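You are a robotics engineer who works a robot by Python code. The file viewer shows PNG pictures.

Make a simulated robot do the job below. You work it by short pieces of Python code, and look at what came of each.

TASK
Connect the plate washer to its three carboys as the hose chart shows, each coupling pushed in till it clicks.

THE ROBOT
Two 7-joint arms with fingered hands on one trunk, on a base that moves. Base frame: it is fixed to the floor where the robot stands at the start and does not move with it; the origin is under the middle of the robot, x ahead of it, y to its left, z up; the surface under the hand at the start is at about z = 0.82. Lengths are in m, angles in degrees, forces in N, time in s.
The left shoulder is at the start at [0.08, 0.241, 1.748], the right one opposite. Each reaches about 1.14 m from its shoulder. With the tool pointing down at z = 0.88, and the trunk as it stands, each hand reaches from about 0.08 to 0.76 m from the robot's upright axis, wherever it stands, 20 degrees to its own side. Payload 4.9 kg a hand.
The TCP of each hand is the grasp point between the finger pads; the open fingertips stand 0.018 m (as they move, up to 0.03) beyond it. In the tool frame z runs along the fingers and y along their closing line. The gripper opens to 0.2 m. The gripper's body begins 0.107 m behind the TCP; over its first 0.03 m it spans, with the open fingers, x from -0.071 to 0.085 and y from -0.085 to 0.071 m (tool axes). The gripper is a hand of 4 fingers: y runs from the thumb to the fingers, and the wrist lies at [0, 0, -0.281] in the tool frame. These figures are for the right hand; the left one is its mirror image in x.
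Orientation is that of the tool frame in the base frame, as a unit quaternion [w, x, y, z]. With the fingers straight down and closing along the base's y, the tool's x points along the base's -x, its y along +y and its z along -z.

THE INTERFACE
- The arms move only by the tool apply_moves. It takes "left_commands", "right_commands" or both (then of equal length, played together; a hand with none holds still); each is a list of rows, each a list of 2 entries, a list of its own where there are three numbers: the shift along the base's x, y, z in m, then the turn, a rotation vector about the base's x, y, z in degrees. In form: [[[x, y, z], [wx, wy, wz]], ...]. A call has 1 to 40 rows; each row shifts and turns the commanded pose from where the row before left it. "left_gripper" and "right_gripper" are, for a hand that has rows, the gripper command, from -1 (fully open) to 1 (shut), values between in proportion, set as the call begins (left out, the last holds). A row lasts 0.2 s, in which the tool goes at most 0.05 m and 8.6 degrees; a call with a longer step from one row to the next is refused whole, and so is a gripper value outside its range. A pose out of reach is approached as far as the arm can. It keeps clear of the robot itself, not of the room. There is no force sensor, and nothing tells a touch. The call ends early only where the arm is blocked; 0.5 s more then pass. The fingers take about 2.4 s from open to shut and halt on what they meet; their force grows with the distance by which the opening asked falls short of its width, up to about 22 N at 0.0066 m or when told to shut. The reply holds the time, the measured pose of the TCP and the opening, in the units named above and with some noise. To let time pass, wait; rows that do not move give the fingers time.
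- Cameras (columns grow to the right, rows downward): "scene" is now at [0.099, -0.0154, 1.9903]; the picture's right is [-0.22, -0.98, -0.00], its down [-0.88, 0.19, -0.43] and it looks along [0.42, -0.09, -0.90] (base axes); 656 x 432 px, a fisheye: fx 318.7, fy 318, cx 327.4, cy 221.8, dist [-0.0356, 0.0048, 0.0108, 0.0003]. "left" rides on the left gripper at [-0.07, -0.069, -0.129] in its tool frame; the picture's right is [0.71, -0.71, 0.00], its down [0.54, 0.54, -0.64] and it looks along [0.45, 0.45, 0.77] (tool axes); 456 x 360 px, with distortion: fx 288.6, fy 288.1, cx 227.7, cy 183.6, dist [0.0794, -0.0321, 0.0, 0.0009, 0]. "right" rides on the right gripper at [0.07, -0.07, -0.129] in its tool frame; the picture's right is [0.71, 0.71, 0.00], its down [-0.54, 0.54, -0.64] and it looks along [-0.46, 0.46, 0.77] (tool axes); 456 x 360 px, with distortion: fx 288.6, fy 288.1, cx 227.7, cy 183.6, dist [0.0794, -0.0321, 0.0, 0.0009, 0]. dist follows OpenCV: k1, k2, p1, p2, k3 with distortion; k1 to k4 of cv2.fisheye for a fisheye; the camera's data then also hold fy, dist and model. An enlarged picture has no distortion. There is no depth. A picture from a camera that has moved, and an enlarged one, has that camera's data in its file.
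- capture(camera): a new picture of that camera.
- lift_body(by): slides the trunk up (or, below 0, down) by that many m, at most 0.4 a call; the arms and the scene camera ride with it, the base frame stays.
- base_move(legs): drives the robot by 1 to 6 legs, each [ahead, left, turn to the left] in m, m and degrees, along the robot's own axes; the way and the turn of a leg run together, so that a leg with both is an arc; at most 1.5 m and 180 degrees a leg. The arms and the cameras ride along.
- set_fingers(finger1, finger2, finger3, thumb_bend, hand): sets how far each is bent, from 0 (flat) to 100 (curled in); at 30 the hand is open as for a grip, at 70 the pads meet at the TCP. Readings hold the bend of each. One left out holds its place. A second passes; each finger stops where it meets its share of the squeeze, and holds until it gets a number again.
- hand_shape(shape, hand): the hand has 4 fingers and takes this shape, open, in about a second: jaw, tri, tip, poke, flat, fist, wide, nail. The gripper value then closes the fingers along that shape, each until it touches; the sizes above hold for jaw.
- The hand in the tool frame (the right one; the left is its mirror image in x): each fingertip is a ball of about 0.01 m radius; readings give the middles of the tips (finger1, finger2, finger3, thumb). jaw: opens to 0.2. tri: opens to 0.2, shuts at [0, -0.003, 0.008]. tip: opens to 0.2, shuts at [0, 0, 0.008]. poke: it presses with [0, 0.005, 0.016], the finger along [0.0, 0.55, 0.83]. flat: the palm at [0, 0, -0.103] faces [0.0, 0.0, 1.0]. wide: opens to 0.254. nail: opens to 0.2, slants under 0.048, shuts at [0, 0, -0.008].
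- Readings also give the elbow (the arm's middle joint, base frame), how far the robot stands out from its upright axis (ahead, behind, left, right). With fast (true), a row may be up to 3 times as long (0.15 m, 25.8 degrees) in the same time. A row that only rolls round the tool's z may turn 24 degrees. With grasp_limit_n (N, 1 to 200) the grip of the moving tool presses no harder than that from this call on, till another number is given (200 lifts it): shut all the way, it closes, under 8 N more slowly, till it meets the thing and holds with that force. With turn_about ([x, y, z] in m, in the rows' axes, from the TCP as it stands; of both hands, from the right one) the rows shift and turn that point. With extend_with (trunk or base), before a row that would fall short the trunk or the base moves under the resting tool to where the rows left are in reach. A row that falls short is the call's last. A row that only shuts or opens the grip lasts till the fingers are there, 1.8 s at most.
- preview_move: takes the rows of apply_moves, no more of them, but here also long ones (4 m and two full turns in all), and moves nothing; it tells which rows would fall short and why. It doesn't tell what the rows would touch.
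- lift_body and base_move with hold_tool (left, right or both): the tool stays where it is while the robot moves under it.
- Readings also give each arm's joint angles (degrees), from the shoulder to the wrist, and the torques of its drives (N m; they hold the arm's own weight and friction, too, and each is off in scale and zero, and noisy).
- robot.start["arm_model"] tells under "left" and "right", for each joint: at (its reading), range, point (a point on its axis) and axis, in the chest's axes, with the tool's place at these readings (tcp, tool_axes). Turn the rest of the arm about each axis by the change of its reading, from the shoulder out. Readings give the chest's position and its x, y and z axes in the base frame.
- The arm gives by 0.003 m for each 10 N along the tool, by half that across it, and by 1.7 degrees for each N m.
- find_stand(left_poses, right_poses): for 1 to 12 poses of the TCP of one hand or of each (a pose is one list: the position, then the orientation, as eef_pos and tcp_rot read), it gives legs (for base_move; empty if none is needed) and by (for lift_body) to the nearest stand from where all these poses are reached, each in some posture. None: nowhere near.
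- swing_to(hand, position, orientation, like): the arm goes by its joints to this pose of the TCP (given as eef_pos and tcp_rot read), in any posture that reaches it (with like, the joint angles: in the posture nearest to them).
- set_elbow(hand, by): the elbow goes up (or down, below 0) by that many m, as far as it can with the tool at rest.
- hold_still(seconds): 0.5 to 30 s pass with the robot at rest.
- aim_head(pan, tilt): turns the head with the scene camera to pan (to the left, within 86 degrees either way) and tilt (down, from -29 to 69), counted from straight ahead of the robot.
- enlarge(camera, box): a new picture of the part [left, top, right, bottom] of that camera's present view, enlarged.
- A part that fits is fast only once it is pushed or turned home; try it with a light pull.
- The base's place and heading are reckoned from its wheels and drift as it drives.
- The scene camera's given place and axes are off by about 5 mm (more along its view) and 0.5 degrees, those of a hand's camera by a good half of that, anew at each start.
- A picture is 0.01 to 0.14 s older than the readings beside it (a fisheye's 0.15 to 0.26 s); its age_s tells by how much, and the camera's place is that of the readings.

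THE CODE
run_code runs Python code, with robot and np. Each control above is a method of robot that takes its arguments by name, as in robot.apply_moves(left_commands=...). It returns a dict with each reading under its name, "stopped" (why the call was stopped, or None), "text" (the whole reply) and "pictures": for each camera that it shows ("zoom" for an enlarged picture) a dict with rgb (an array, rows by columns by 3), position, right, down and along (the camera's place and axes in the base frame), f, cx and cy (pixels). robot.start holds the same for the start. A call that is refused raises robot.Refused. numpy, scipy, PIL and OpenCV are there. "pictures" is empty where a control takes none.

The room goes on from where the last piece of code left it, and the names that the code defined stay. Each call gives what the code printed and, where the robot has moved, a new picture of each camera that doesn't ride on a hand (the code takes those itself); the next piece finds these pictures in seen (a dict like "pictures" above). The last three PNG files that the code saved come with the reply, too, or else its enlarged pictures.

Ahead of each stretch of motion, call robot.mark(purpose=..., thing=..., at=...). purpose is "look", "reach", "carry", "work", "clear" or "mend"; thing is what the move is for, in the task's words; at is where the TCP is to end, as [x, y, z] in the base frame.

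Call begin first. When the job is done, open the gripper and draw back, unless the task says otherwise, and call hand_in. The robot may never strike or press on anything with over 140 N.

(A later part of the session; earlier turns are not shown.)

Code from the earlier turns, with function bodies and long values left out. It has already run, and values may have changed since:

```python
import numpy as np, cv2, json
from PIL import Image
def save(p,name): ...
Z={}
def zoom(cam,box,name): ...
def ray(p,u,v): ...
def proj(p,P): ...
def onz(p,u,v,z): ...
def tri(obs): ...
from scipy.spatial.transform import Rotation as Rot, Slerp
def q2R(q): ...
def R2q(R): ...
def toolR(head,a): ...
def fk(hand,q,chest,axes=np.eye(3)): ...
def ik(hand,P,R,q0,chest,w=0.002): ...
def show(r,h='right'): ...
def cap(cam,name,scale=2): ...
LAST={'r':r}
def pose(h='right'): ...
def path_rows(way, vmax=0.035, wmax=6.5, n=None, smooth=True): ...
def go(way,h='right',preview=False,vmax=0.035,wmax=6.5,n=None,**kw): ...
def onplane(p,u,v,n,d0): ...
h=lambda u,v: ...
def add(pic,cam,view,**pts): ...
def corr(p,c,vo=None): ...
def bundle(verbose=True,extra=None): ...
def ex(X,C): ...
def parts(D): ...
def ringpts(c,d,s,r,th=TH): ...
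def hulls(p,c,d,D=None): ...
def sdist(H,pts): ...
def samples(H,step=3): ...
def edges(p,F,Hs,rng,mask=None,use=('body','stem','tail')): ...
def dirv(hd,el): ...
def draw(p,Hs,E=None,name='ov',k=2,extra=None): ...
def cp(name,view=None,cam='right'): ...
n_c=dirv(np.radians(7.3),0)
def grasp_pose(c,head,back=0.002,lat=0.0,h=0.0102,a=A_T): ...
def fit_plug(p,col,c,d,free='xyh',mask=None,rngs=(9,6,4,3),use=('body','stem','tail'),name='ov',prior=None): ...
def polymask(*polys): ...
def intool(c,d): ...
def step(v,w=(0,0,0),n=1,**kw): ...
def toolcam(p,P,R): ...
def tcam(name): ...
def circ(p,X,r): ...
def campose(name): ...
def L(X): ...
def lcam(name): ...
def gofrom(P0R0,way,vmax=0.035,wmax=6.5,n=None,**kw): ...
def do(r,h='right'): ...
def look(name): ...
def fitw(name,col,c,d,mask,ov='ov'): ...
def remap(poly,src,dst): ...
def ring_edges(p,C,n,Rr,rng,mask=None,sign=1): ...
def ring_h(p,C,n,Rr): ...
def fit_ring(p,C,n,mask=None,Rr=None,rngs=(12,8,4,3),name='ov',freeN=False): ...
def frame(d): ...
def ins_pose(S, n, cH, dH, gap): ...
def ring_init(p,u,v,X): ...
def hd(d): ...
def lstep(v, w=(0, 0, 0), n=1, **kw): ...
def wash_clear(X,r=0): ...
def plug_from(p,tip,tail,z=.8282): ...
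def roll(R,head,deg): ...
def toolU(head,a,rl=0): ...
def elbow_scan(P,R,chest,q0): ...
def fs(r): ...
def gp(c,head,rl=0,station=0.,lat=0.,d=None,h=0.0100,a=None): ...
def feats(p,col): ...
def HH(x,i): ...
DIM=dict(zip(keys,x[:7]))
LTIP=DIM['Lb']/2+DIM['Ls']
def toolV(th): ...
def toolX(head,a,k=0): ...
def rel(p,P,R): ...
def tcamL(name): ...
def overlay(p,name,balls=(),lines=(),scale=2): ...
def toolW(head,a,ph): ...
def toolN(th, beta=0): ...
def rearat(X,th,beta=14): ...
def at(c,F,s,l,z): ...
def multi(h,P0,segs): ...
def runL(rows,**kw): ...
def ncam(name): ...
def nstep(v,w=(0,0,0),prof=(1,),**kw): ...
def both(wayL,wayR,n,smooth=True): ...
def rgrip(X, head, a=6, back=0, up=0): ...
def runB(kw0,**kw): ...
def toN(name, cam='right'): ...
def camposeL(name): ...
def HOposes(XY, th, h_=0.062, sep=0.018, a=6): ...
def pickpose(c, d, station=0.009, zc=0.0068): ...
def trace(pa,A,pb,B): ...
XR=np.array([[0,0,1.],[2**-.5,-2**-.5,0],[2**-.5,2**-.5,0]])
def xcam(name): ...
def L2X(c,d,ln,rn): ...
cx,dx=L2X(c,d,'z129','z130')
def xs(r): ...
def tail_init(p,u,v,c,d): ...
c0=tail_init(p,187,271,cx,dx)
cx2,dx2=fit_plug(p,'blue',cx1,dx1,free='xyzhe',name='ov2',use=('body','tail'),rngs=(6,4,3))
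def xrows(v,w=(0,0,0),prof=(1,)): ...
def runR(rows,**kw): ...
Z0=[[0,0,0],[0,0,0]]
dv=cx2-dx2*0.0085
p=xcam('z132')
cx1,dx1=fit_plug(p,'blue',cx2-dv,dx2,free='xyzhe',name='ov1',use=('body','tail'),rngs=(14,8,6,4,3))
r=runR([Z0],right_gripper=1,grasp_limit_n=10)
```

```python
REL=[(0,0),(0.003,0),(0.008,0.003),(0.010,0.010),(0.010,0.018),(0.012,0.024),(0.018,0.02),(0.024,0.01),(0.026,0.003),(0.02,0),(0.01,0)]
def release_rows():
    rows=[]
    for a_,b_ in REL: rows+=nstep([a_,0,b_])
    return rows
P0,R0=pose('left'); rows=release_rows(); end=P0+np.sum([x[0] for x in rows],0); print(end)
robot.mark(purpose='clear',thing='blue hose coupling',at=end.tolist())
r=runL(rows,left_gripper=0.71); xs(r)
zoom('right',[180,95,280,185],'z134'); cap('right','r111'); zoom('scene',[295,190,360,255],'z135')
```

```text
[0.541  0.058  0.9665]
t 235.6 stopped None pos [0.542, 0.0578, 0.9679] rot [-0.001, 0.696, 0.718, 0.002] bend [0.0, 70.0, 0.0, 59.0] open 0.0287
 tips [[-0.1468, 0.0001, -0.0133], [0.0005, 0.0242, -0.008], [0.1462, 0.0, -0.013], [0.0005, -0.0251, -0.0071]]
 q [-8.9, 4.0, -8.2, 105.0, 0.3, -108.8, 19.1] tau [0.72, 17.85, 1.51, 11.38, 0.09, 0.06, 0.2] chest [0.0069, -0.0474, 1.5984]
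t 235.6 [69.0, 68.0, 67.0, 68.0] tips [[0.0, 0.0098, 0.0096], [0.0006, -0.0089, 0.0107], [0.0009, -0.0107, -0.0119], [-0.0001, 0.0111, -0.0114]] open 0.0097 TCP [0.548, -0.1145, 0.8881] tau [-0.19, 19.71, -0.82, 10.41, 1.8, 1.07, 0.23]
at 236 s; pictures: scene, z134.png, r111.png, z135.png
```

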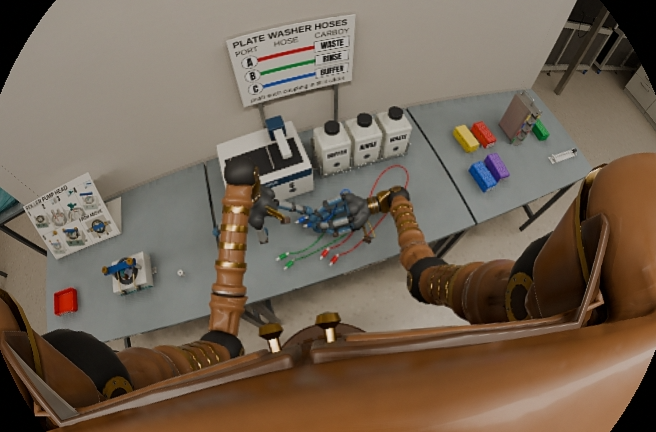

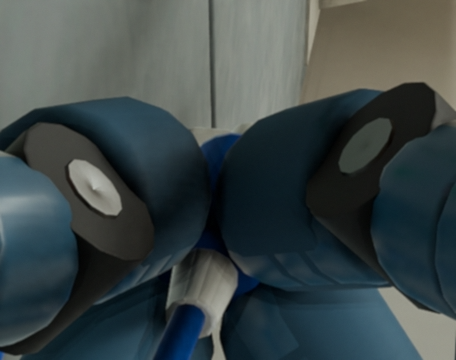

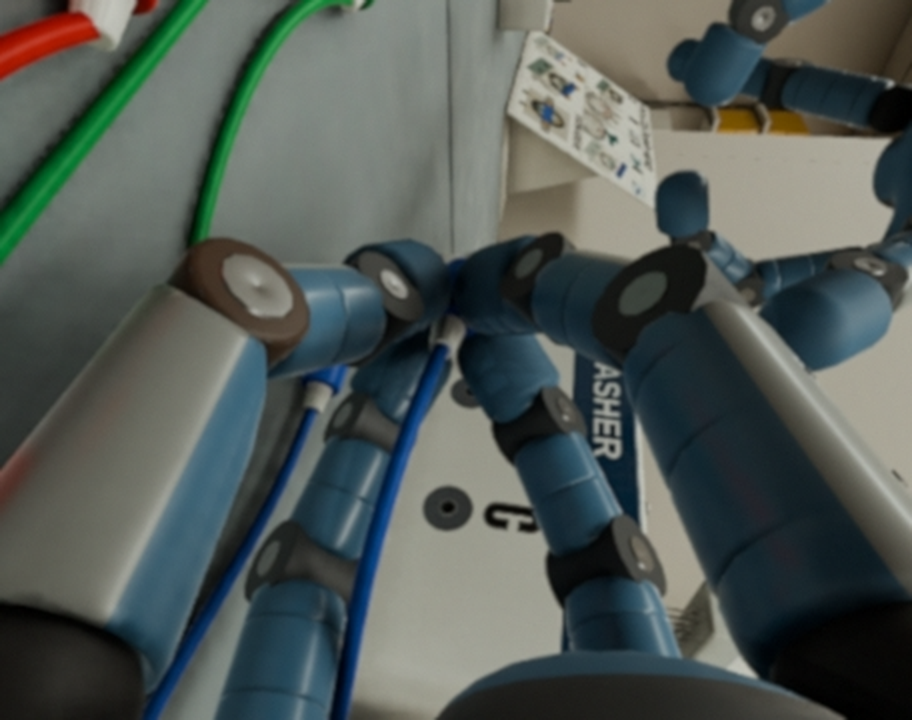

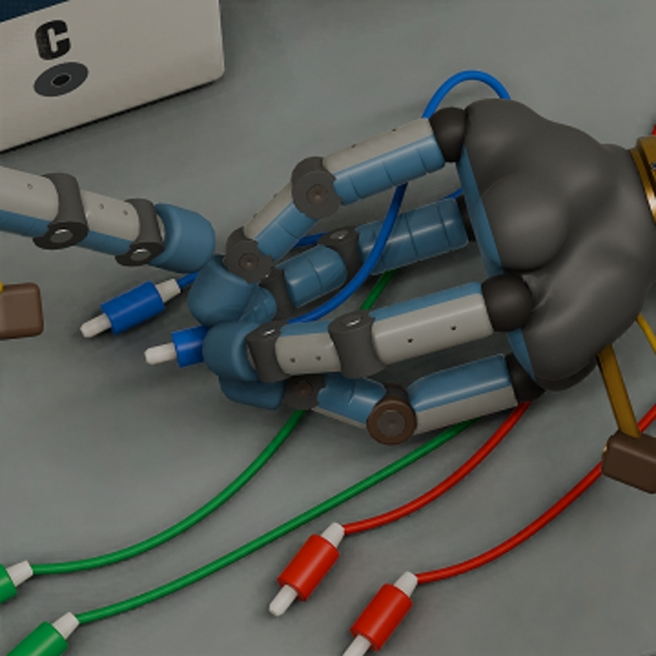

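```python
zoom('right',[195,120,265,182],'z136')
I=np.asarray(Z['z136']['rgb']).astype(float); Image.fromarray(np.clip(255*(I/255)**0.6,0,255).astype(np.uint8)).resize((912,720),Image.LANCZOS).save('ov2.png')
def toX(name,rn,cam='scene'):
    P,R=campose(rn); q=dict(cp(name,cam=cam)); M=XR@R.T
    q['position']=M@(q['position']-P)-[0.008,0,0]
    for k in('right','down','along'): q[k]=M@q[k]
    return q
ps=toX('z135','z134'); c0=tail_init(ps,0,0,cx1,dx1)*0+cx1
X=ring_init(ps,147,356,cx1+dx1*LTIP); print('nose',X)
cs,ds=fit_plug(ps,'blue',X-dx1*LTIP,dx1,free='xyh',name='ov1',use=('body','stem'),mask=polymask([(200,300),(300,300),(300,420),(200,420)]),rngs=(6,4,3))
```

```text
nose [ 0.0362 -0.0001  0.0048]
fit [ 0.0113 -0.      0.001 ] head 0.1 el 8.5 med 0.27 n 42
at 236 s; pictures: z136.png, ov2.png, ov1.png
```

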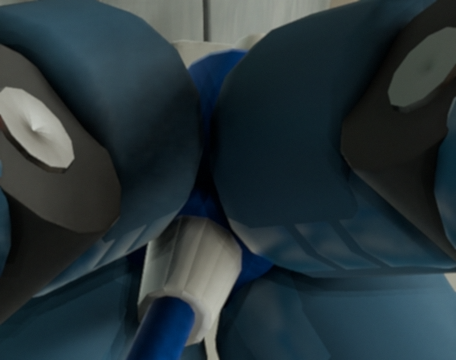

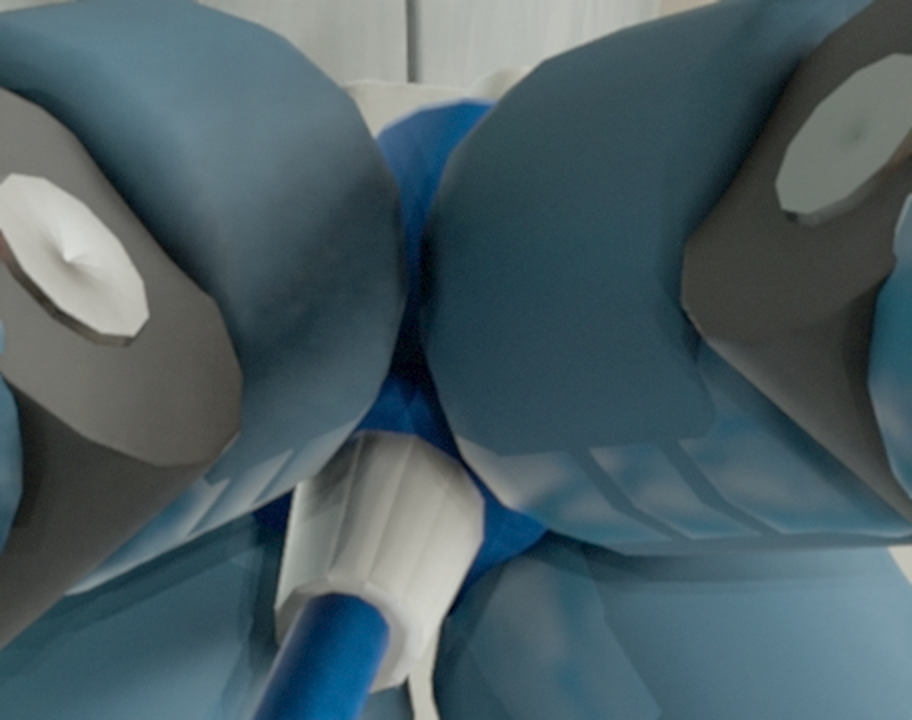

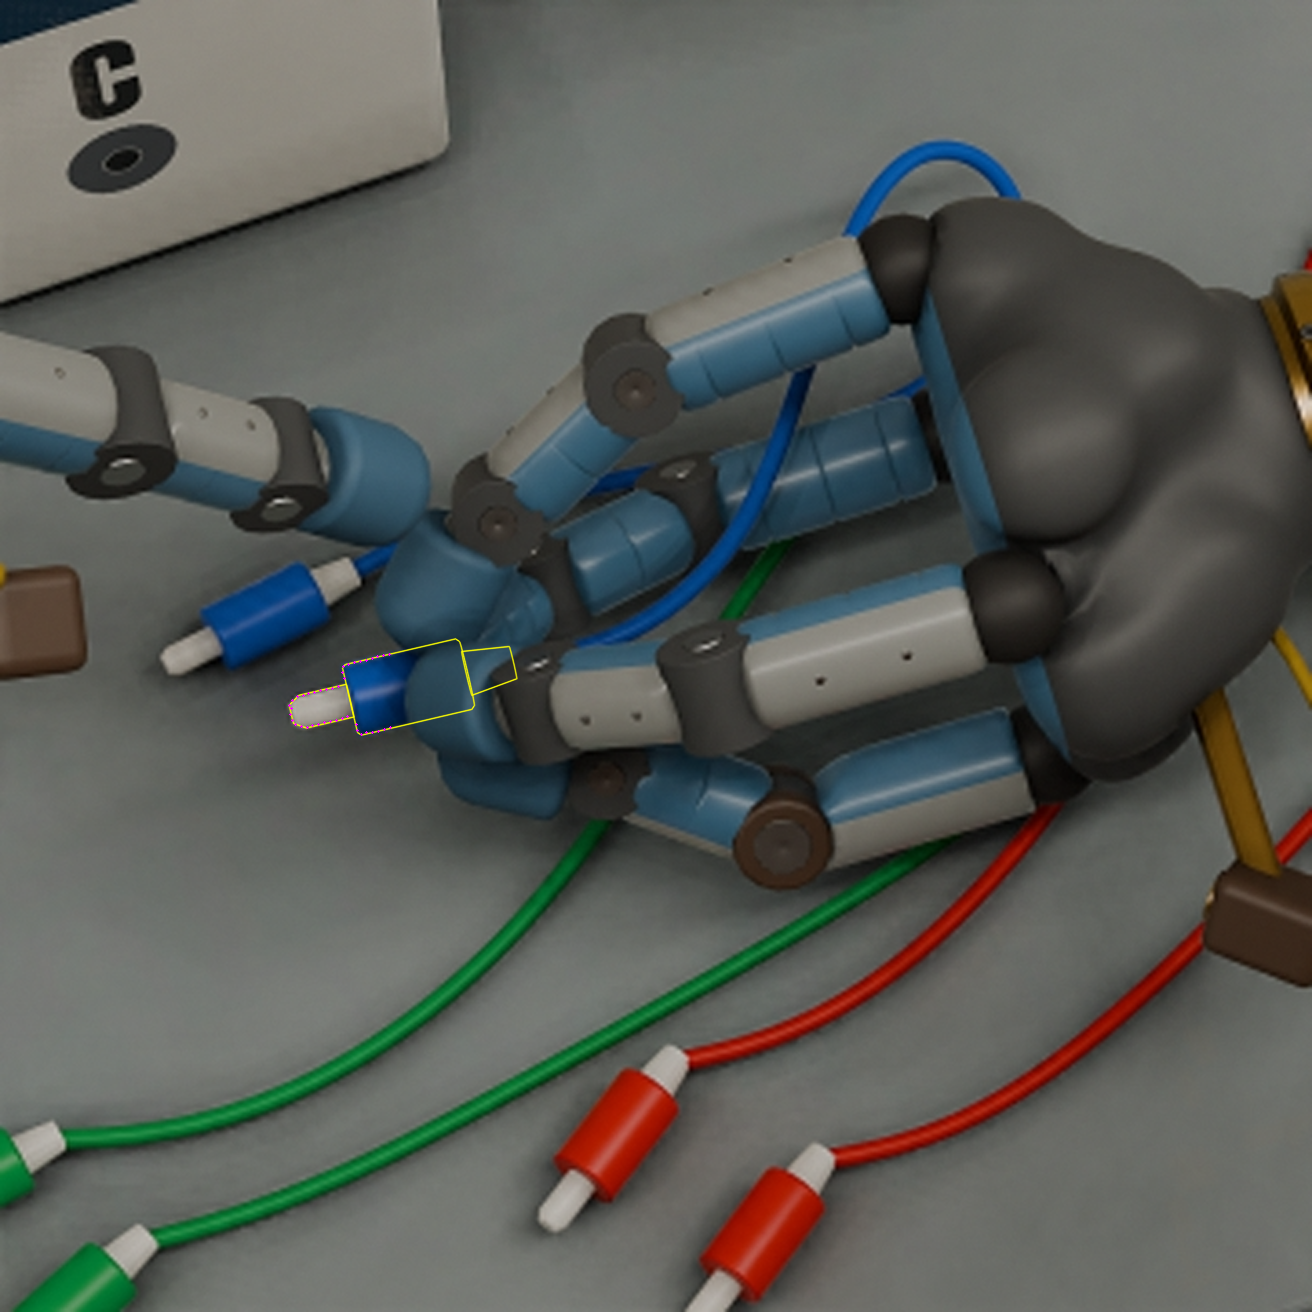

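```python
MT=[(0,0),(95,0),(150,22),(175,45),(190,75),(200,110),(201,150),(190,195),(160,235),(130,255),(30,300),(0,320)]
MF=[(456,0),(380,0),(320,15),(270,30),(245,55),(222,80),(212,125),(212,170),(228,225),(250,255),(310,275),(456,275)]
MH=[(160,295),(197,310),(185,360),(125,360)]
p=xcam('z136')
cH,dH=fit_plug(p,'blue',cx1,dx1,free='xyzhe',name='ov1',use=('body','tail'),mask=polymask(MT,MF,MH),rngs=(10,6,4,3),prior=lambda c,d:np.r_[(c-cx1)*1000*1.0,(d-dx1)*57*0.3])
def sockpose(S,n,cH,dH,gap,droop=0):
    # right TCP pose that puts the held plug on the socket axis, nose `gap` before the face
    nn=dirv(np.radians(hd(n)),-np.radians(droop))
    W=frame(nn)@frame(dH).T; O=np.array(S)-n*gap-nn*LTIP-W@cH; R=W@XR
    return O-R@[0,0,0.008],R
SBUF=np.array([0.775,-0.235,0.8745])
pre=sockpose(SBUF,n_c,cH,dH,0.035); print(pre[0],np.degrees(np.arcsin(pre[1][2,2])))
way=[(np.array([0.57,-0.145,0.925]),toolX(75,12,3)),(np.array([0.635,-0.215,0.93]),toolX(35,12,3)),(pre[0]+[0,0,0.025],pre[1])]
print(go(way,preview=True))
```

```text
fit [0.0088 0.0011 0.001 ] head 1.6 el 11.1 med 0.24 n 46
[ 0.698  -0.2455  0.8767] -11.085486026032688
every row is in reach
right fingertips at the last pose, as now bent (base frame): [[0.705, -0.235, 0.91], [0.709, -0.253, 0.911], [0.705, -0.256, 0.889], [0.701, -0.234, 0.89]]
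at 236 s; pictures: scene, ov1.png
```

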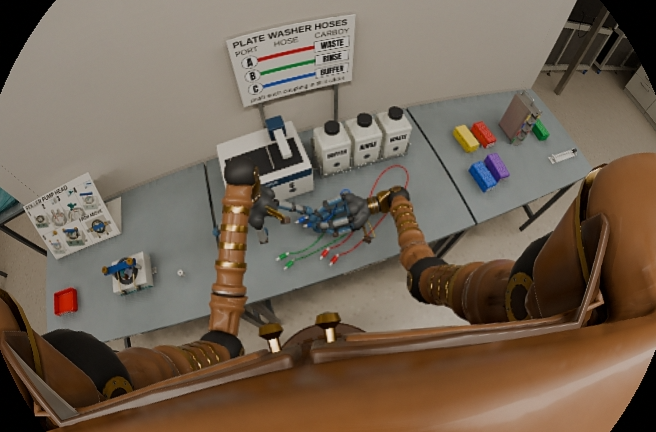

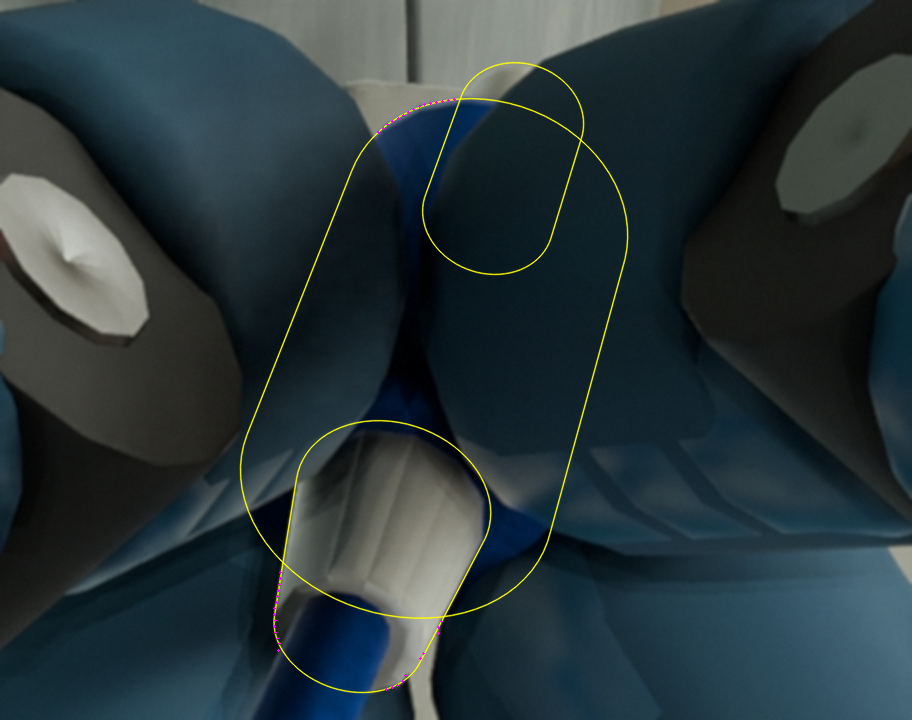

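```python
robot.mark(purpose='carry',thing='blue hose coupling to the BUFFER carboy',at=way[-1][0].tolist())
r=go(way,vmax=0.02,wmax=4.5); xs(r)
zoom('right',[195,120,265,182],'z137'); cap('right','r112'); zoom('scene',[295,150,385,240],'z138')
```

```text
t 241.0 stopped None pos [0.6984, -0.2456, 0.9017] rot [0.213, 0.698, 0.333, 0.597] bend [69.0, 68.0, 67.0, 68.0] open 0.0097
 tips [[0.0137, -0.0001, 0.008], [0.0013, 0.0139, 0.0086], [-0.016, -0.0008, 0.0089], [-0.0002, -0.0159, 0.0079]]
 q [29.5, -9.9, -24.7, 77.0, -45.3, 14.0, 83.1] tau [-0.5, 8.78, -1.99, 13.59, 0.3, 1.57, 0.2] chest [0.0055, -0.0473, 1.5987]
t 241.0 [69.0, 68.0, 67.0, 68.0] tips [[0.0, 0.0098, 0.0096], [0.0006, -0.0089, 0.0107], [0.0009, -0.0107, -0.0119], [-0.0001, 0.0111, -0.0114]] open 0.0097 TCP [0.6984, -0.2456, 0.9017] tau [-0.5, 8.78, -1.99, 13.59, 0.3, 1.57, 0.2]
at 241 s; pictures: scene, z137.png, r112.png, z138.png
```

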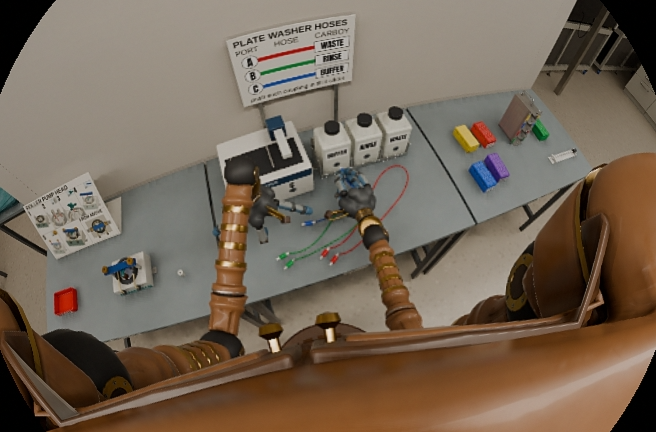

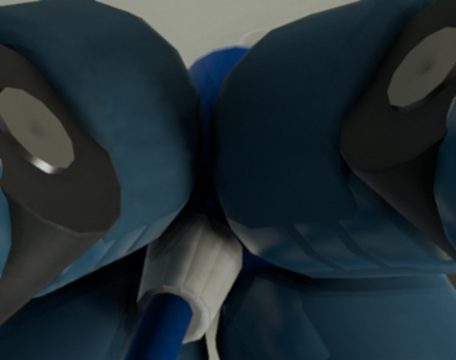

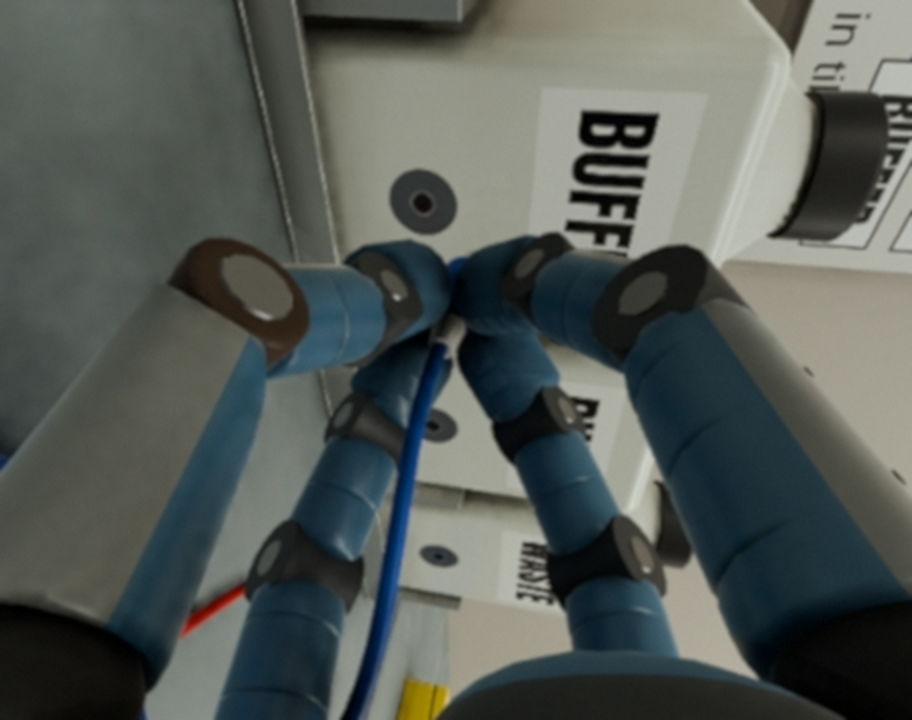

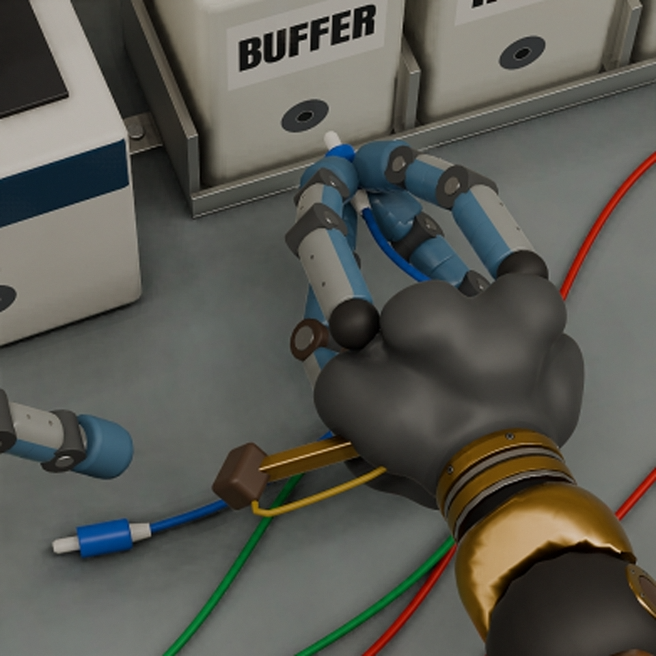

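```python
zoom('right',[175,70,255,135],'z139'); zoom('scene',[325,155,355,185],'z140')
def inhand(name,col,c0,d0,ov='ov1',w=1.0):
    return fit_plug(xcam(name),col,c0,d0,free='xyzhe',name=ov,use=('body','tail'),mask=polymask(MT,MF,MH),rngs=(8,6,4,3),prior=lambda c,d:np.r_[(c-c0)*1000*w,(d-d0)*57*0.3*w])
cH,dH=inhand('z137','blue',cH,dH)
def W2X(X,rn):
    P,R=campose(rn); return XR@(R.T@(np.array(X)-P))-[0.008,0,0]
def nX(n,rn): return XR@campose(rn)[1].T@n
p=xcam('z139'); S0=W2X(SBUF,'z139'); print(S0,proj(p,S0))
uv=((423/2-215)*360/65+228,(202/2-102.5)*360/65+180)
Sx=fit_ring(p,ring_init(p,*uv,S0),nX(n_c,'z139'),name='ov2',freeN=True)
Sx=fit_ring(p,Sx,nX(n_c,'z139'),name='ov2')
P,R=campose('z139'); print('world',P+R@XR.T@(Sx+[0.008,0,0]))
def err(Sx,n,cH,dH):
    v=(Sx-(cH+dH*LTIP))@frame(n); print('socket from nose: gap %.4f left %.4f up %.4f'%tuple(v),'| plug vs axis: head %.1f el %.1f'%(hd(dH@frame(n)),np.degrees(np.arcsin((dH@frame(n))[2])))); return v
v=err(Sx,nX(n_c,'z139'),cH,dH)
```

```text
fit [0.0092 0.0012 0.0013] head 1.9 el 12.2 med 0.23 n 46
[ 0.0732  0.0025 -0.011 ] [216.123  176.8978]
ring [ 0.07    0.0044 -0.0119] dhead -0.51 med 0.25 n 293 range 0.2280
ring [ 0.0696  0.0046 -0.0119] dhead 0.00 med 0.31 n 293 range 0.2275
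world [ 0.7711 -0.2333  0.8743]
socket from nose: gap 0.0307 left 0.0016 up -0.0252 | plug vs axis: head 0.3 el 0.8
at 241 s; pictures: z140.png, ov1.png, ov2.png
```

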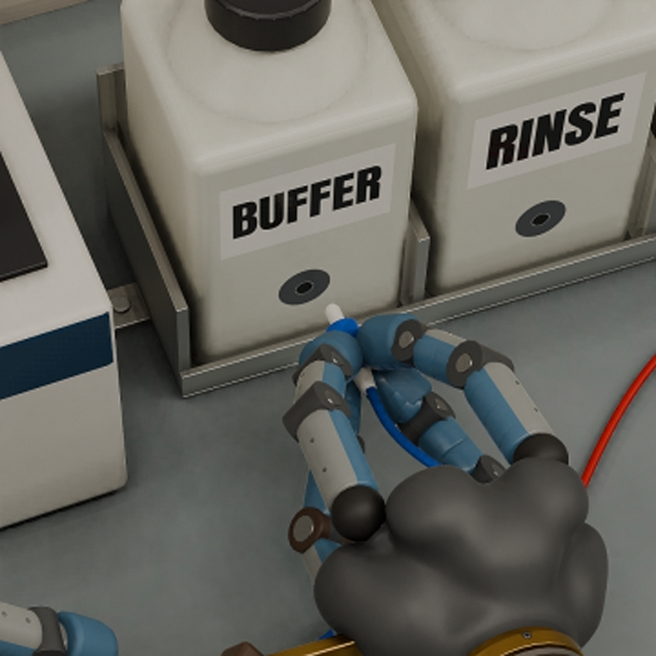

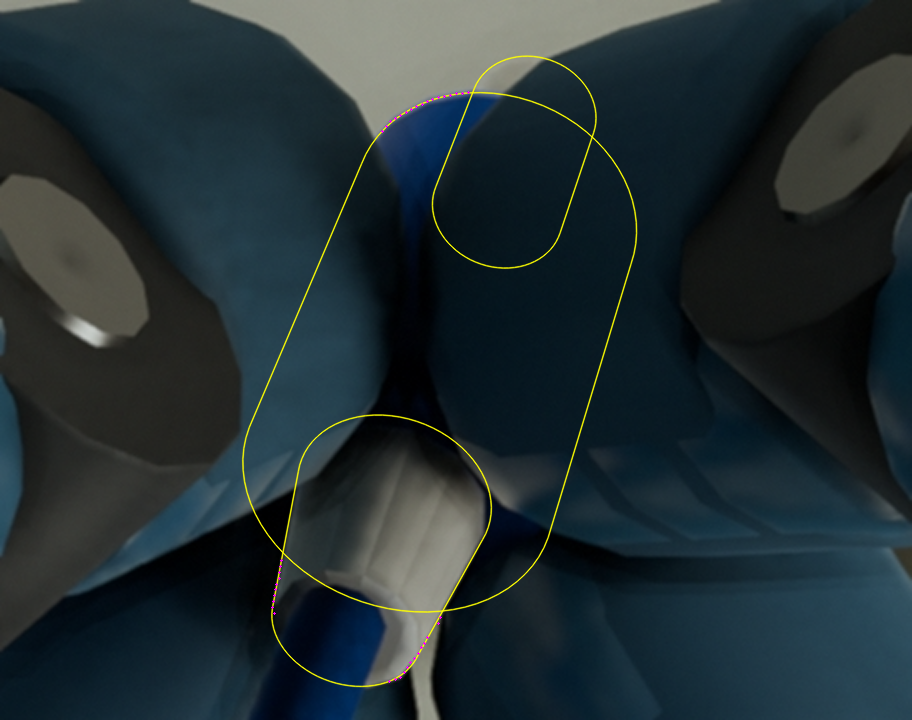

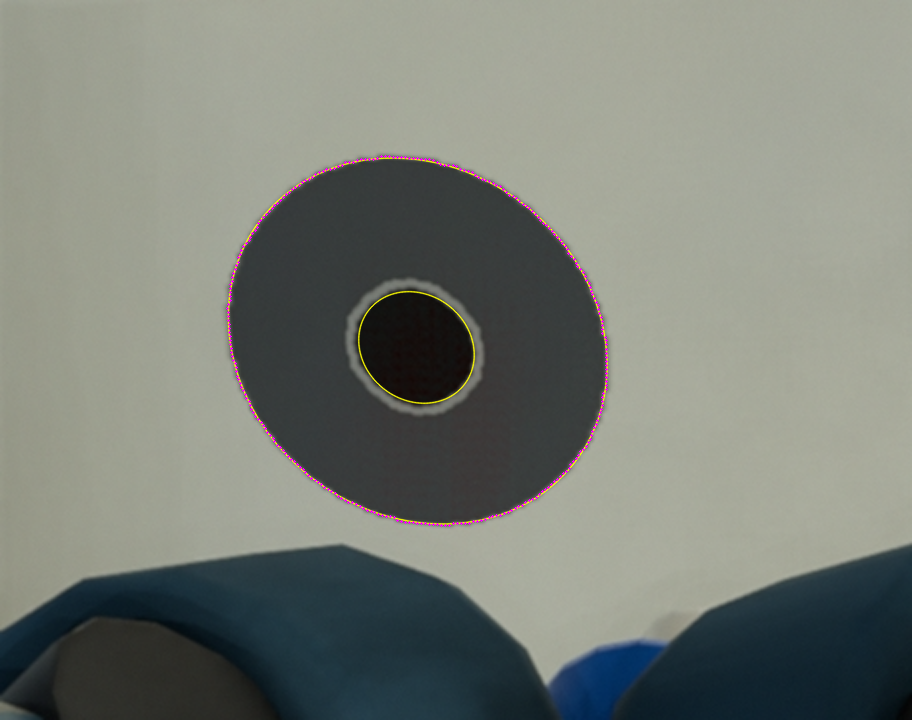

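```python
def srows(v,n,w=(0,0,0),prof=(1,)):
    W=frame(n); pr=np.array(prof,float)/np.sum(prof)
    return [[(W@np.array(v,float)*k).tolist(),(W@np.array(w,float)*k).tolist()] for k in pr]
def nose_w(cH,dH):
    P,R=pose(); return R@XR.T@(cH+dH*LTIP+[0.008,0,0])
robot.mark(purpose='carry',thing='blue hose coupling to the BUFFER carboy',at=(pose()[0]+frame(n_c)@(v-[0.008,0,0])).tolist())
r=runR(srows(v-[0.008,0,0],n_c,[0,0.8,-0.3],prof=(1,2,3,3,2,1)),turn_about=nose_w(cH,dH).tolist())
zoom('right',[195,120,265,182],'z141'); zoom('right',[195,90,275,153],'z142'); zoom('scene',[328,153,348,173],'z143')
cH,dH=inhand('z141','blue',cH,dH)
```

```text
t 242.5 [69.0, 68.0, 67.0, 68.0] tips [[0.0, 0.0098, 0.0096], [0.0006, -0.0089, 0.0107], [0.0009, -0.0107, -0.0119], [-0.0001, 0.0111, -0.0114]] open 0.0097 TCP [0.721, -0.2406, 0.8787] tau [-0.63, 8.47, -1.62, 13.56, 0.19, 1.86, 0.21] 
fit [0.0095 0.0008 0.0011] head 1.1 el 11.6 med 0.28 n 49
at 243 s; pictures: scene, z142.png, z143.png, ov1.png
```

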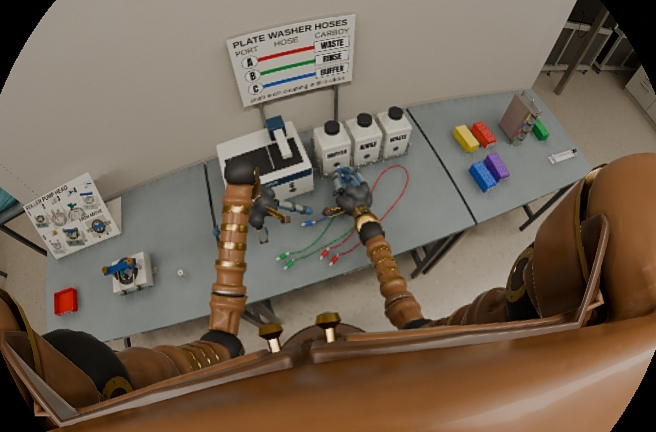

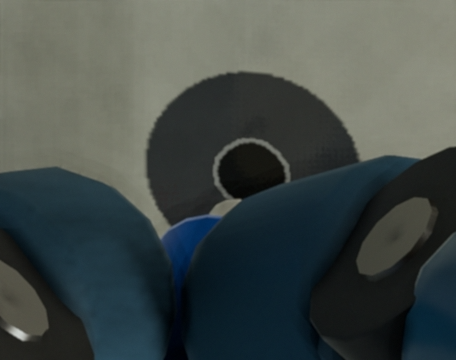

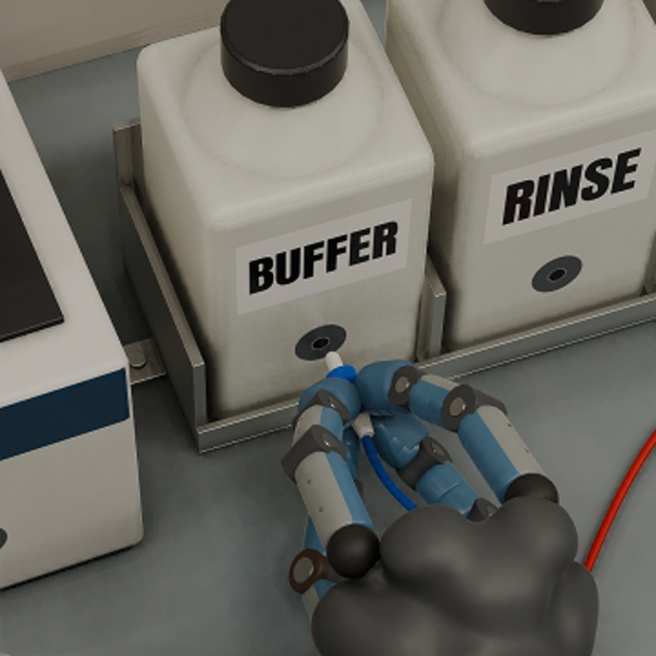

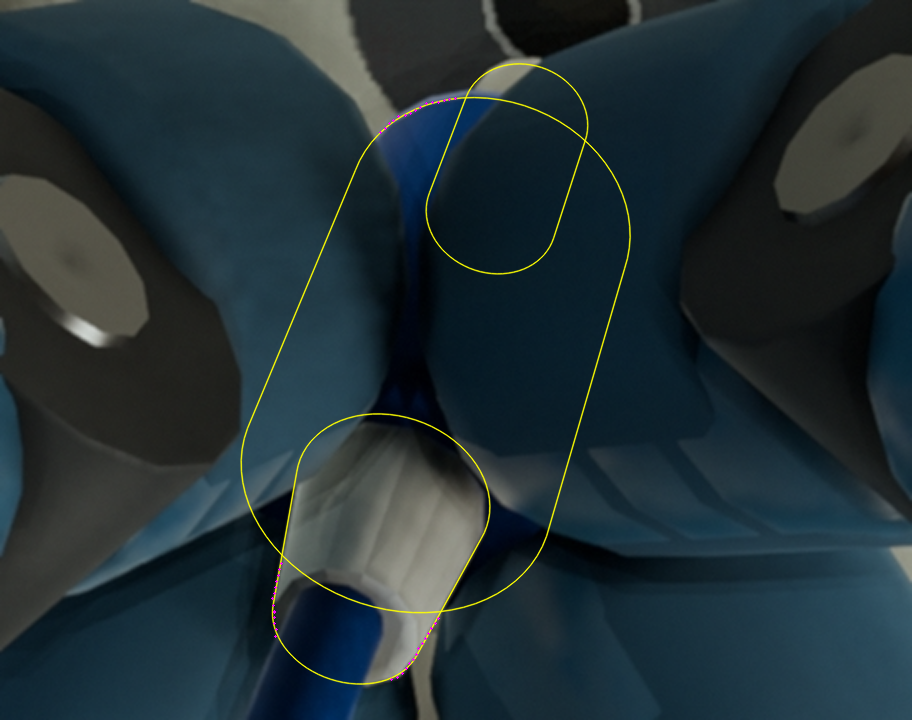

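```python
cH,dH=np.array([0.0092,0.0012,0.0013]),dirv(np.radians(1.9),np.radians(12.2))
def fuse(items):
    A=np.zeros((3,3)); b=np.zeros(3)
    for cam,N,S,w in items:
        u=N-cam; u/=np.linalg.norm(u); M=np.eye(3)-np.outer(u,u)
        # both on the same depth: use the direction of each ray
        s=(S-cam)/np.linalg.norm(S-cam); Ms=np.eye(3)-np.outer(s,s)
        A+=w*Ms; b+=w*Ms@(S-N)
    return np.linalg.solve(A,b)
def align(rn,sn,col,cH,dH,n,ruv,suv,nuv,rmask,smask):
    nx=nX(n,rn); N=cH+dH*LTIP; p=xcam(rn)
    Sx=fit_ring(p,ring_init(p,*ruv,N+nx*0.008),nx,mask=rmask,name='ov1',rngs=(14,8,4,3))
    print('right cam alone:',end=' '); err(Sx,nx,cH,dH)
    ps=toX(sn,rn); Ns=ring_init(ps,*nuv,N)
    c0=Ns-dH*LTIP; u=c0-ps['position']; u/=np.linalg.norm(u)
    cs,_=fit_plug(ps,col,c0,dH,free='xyz',name='ov2',use=('body','stem'),mask=smask,rngs=(4,3,2),prior=lambda c,d:np.r_[(c-c0)@u*1e4])
    Ns=cs+dH*LTIP
    Ss=fit_ring(ps,ring_init(ps,*suv,Ns+nx*0.008),nx,mask=lambda pts,k=None:np.linalg.norm(pts-proj(ps,Ns-dH*0.003),axis=1)>13,name='ov3',rngs=(4,3,2))
    Ss=ring_init(ps,*proj(ps,Ss),Ns+(Sx-N))
    v=fuse([(p['position'],N,Sx,1.),(ps['position'],Ns,Ss,1.)])@frame(nx)
    print('scene alone',(Ss-Ns)@frame(nx),'fused gap,left,up',v); return v
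def crop(name,box,out,k=8):
    Image.open(name+'.png').crop(box).resize(((box[2]-box[0])*k//2,(box[3]-box[1])*k//2),Image.LANCZOS).save(out+'.png')
v=align('z142','z143','blue',cH,dH,n_c,(252,175),(320,342),(332,356),polymask([(165,225),(235,197),(380,155),(456,150),(456,360),(165,360)]),polymask([(300,378),(350,380),(362,362),(420,350),(420,430),(300,430)]))
crop('ov2',(560,620,780,800),'ov2'); crop('ov3',(560,620,780,800),'ov3')
```

```text
ring [0.0423 0.0032 0.0082] dhead 0.00 med 0.37 n 183 range 0.2034
right cam alone: socket from nose: gap 0.0078 left 0.0009 up -0.0002 | plug vs axis: head 0.2 el 0.3
fit [0.0123 0.     0.0048] head 1.9 el 12.2 med 0.26 n 17
ring [0.0442 0.0034 0.0127] dhead 0.00 med 0.12 n 57 range 1.1932
scene alone [ 0.0079  0.002  -0.0004] fused gap,left,up [ 0.0073  0.0017 -0.    ]
at 243 s; pictures: ov1.png, ov2.png, ov3.png
```

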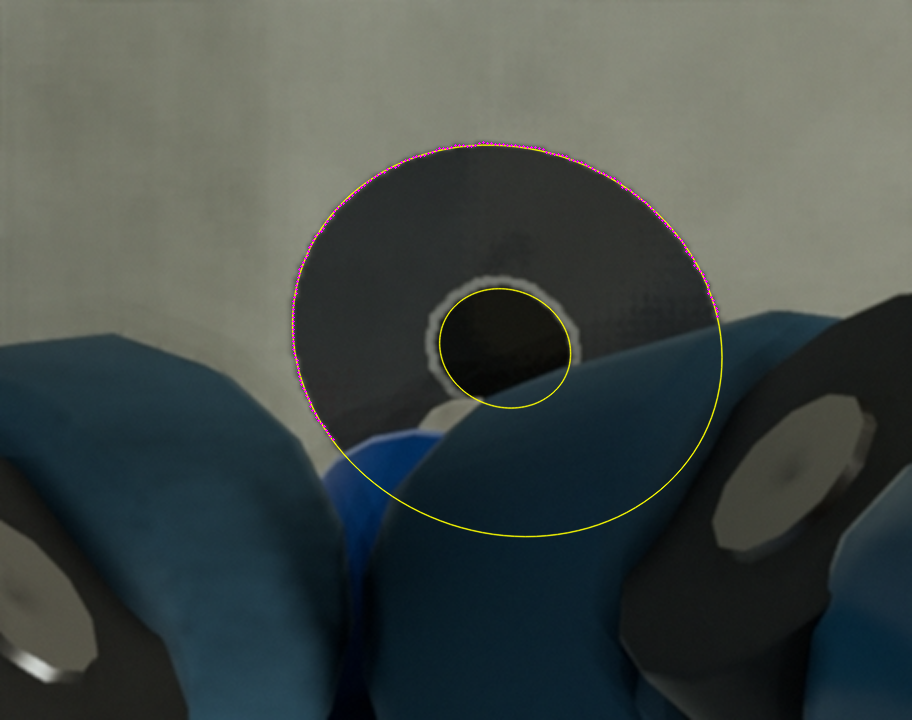

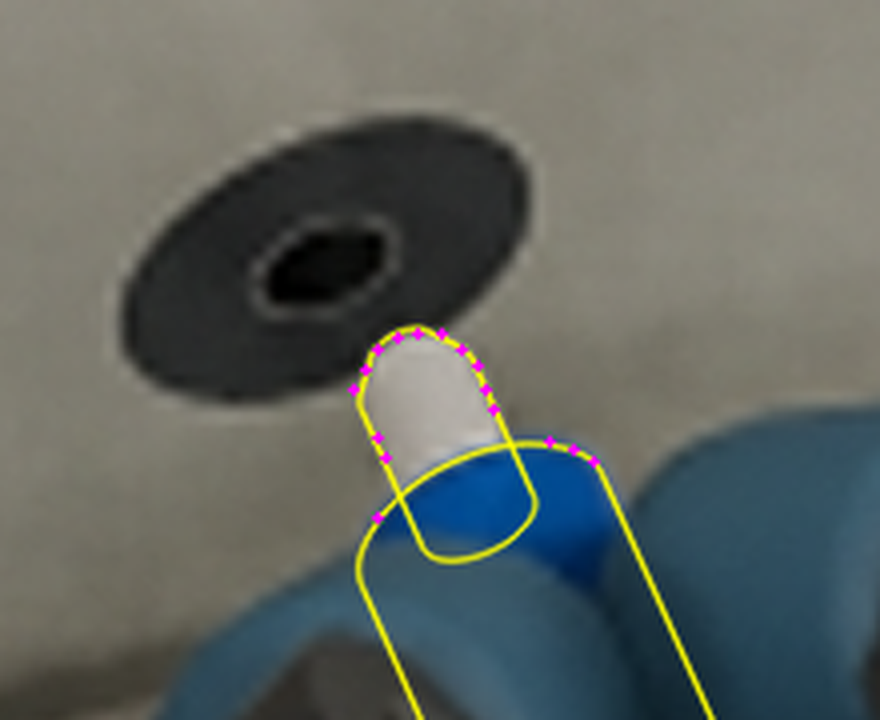

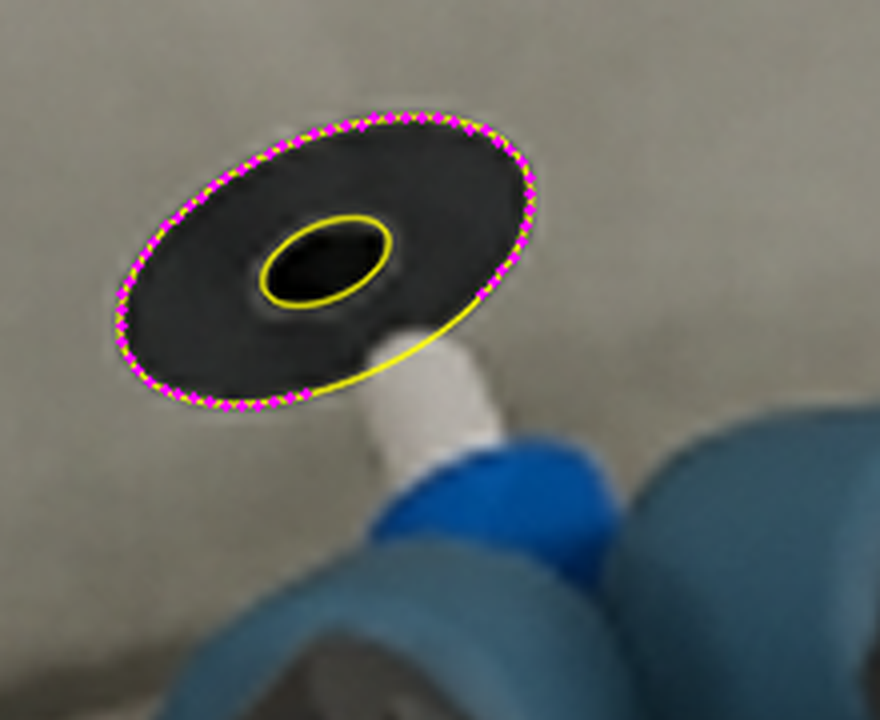

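```python
def Jac(q,ch):
    P,R,pts=fk('right',q,ch); J=np.zeros((6,7))
    for i in range(7):
        dq=np.array(q,float); dq[i]+=0.01; P2,R2,_=fk('right',dq,ch); J[:3,i]=(P2-P)/np.radians(.01); J[3:,i]=Rot.from_matrix(R2@R.T).as_rotvec()/np.radians(.01)
    return J
def force(r,r0,n):
    J=Jac(r['right_joint angles'],np.array(r['chest position']))[:3]; w=np.array([1,1,1,1,4,4,4.])
    dt=np.array(r['right_joint torques'])-r0['right_joint torques']
    F=np.linalg.lstsq(J.T*w[:,None],dt*w,rcond=None)[0]; print('force on the work (fwd,left,up)',np.round(F@frame(n),1),'moved',np.round((np.array(r['right_eef_pos'])-r0['right_eef_pos'])@frame(n),4))
r0=LAST['r']
robot.mark(purpose='work',thing='blue hose coupling into the BUFFER carboy',at=(pose()[0]+n_c*0.021).tolist())
r=runR(srows([0.004,0.0016,0],n_c,prof=(1,1))+srows([0.0083,0,0],n_c,prof=(1,1,1,1))); force(r,r0,n_c)
zoom('right',[195,120,265,182],'z144'); zoom('right',[195,90,275,153],'z145'); zoom('scene',[328,153,348,173],'z146'); crop('z146',(270,300,380,390),'ov3',16)
```

```text
t 244.0 [69.0, 68.0, 67.0, 68.0] tips [[-0.0016, 0.0105, 0.0097], [0.0006, -0.0089, 0.0107], [0.0009, -0.0107, -0.0119], [-0.0001, 0.0111, -0.0114]] open 0.0097 TCP [0.7305, -0.2371, 0.8772] tau [0.53, 11.48, -1.29, 13.66, 0.11, 2.03, 0.22] 
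force on the work (fwd,left,up) [ 4.6 -1.2 -0.4] moved [ 0.0099  0.0023 -0.0015]
at 244 s; pictures: scene, z145.png, z146.png, ov3.png
```

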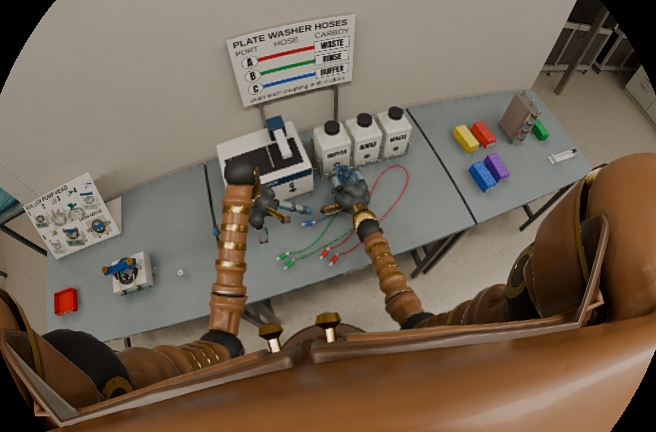

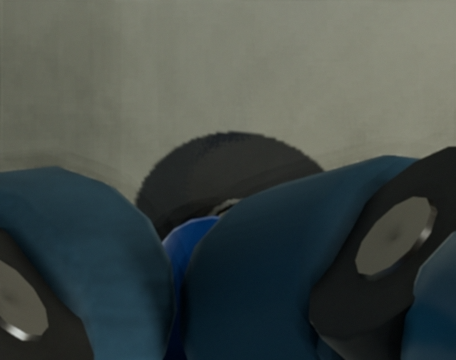

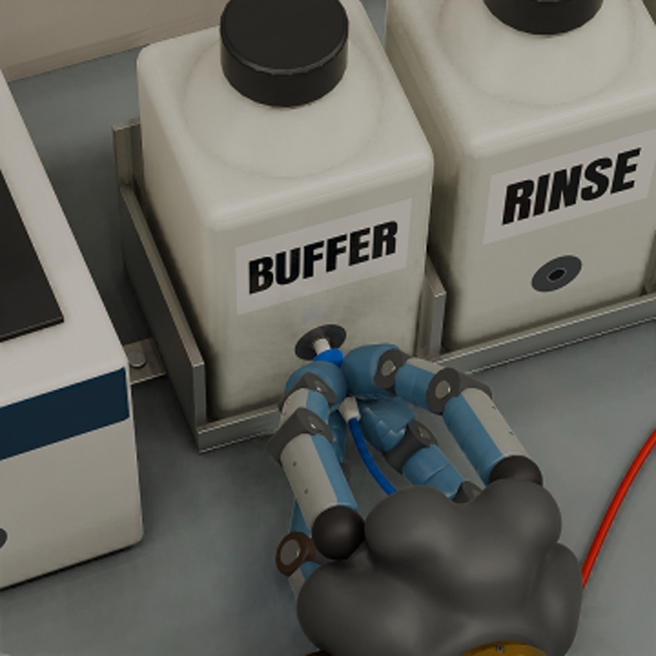

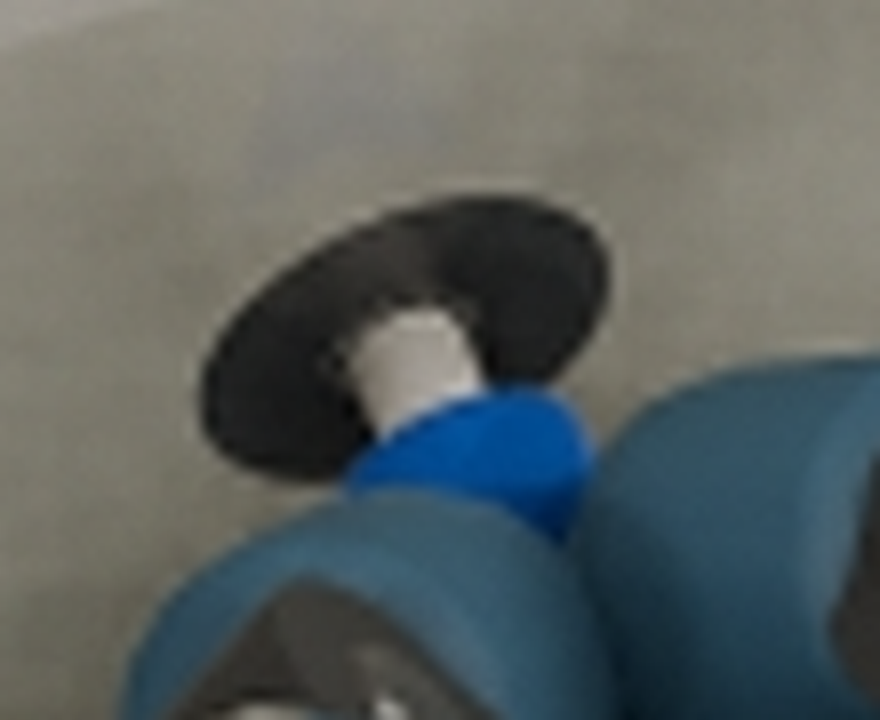

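```python
def depth(sn,col,n,dW,suv,fuv,smask,Sw,ov='ov3'):
    # gap between the body's front face and the ring, from the scene camera
    ps=cp(sn,cam='scene'); Ss=ring_init(ps,*suv,Sw)
    Ss=fit_ring(ps,Ss,n,mask=lambda pts,k=None:(pts-np.array(suv))@(np.array(fuv)-suv)/np.linalg.norm(np.array(fuv)-suv)<0,name=None,rngs=(3,2)); Ss=ring_init(ps,*proj(ps,Ss),Sw)
    return Ss
r=runR(srows([0.009,0,0],n_c,prof=(1,1,1,1,1))); force(r,r0,n_c)
zoom('right',[195,120,265,182],'z147'); zoom('right',[195,90,275,153],'z148'); zoom('scene',[328,153,348,173],'z149'); crop('z149',(270,300,380,390),'ov3',16)
```

```text
t 245.3 [69.0, 69.0, 67.0, 68.0] tips [[-0.0015, 0.0094, 0.0094], [0.0001, -0.0092, 0.0096], [0.0009, -0.0107, -0.0119], [-0.0001, 0.0111, -0.0114]] open 0.01 TCP [0.7366, -0.2366, 0.877] tau [-0.64, 14.93, -3.01, 16.28, -0.1, 2.17, 0.19] 
force on the work (fwd,left,up) [16.5  0.3 -2.6] moved [ 0.016   0.002  -0.0017]
at 245 s; pictures: scene, z148.png, z149.png, ov3.png
```

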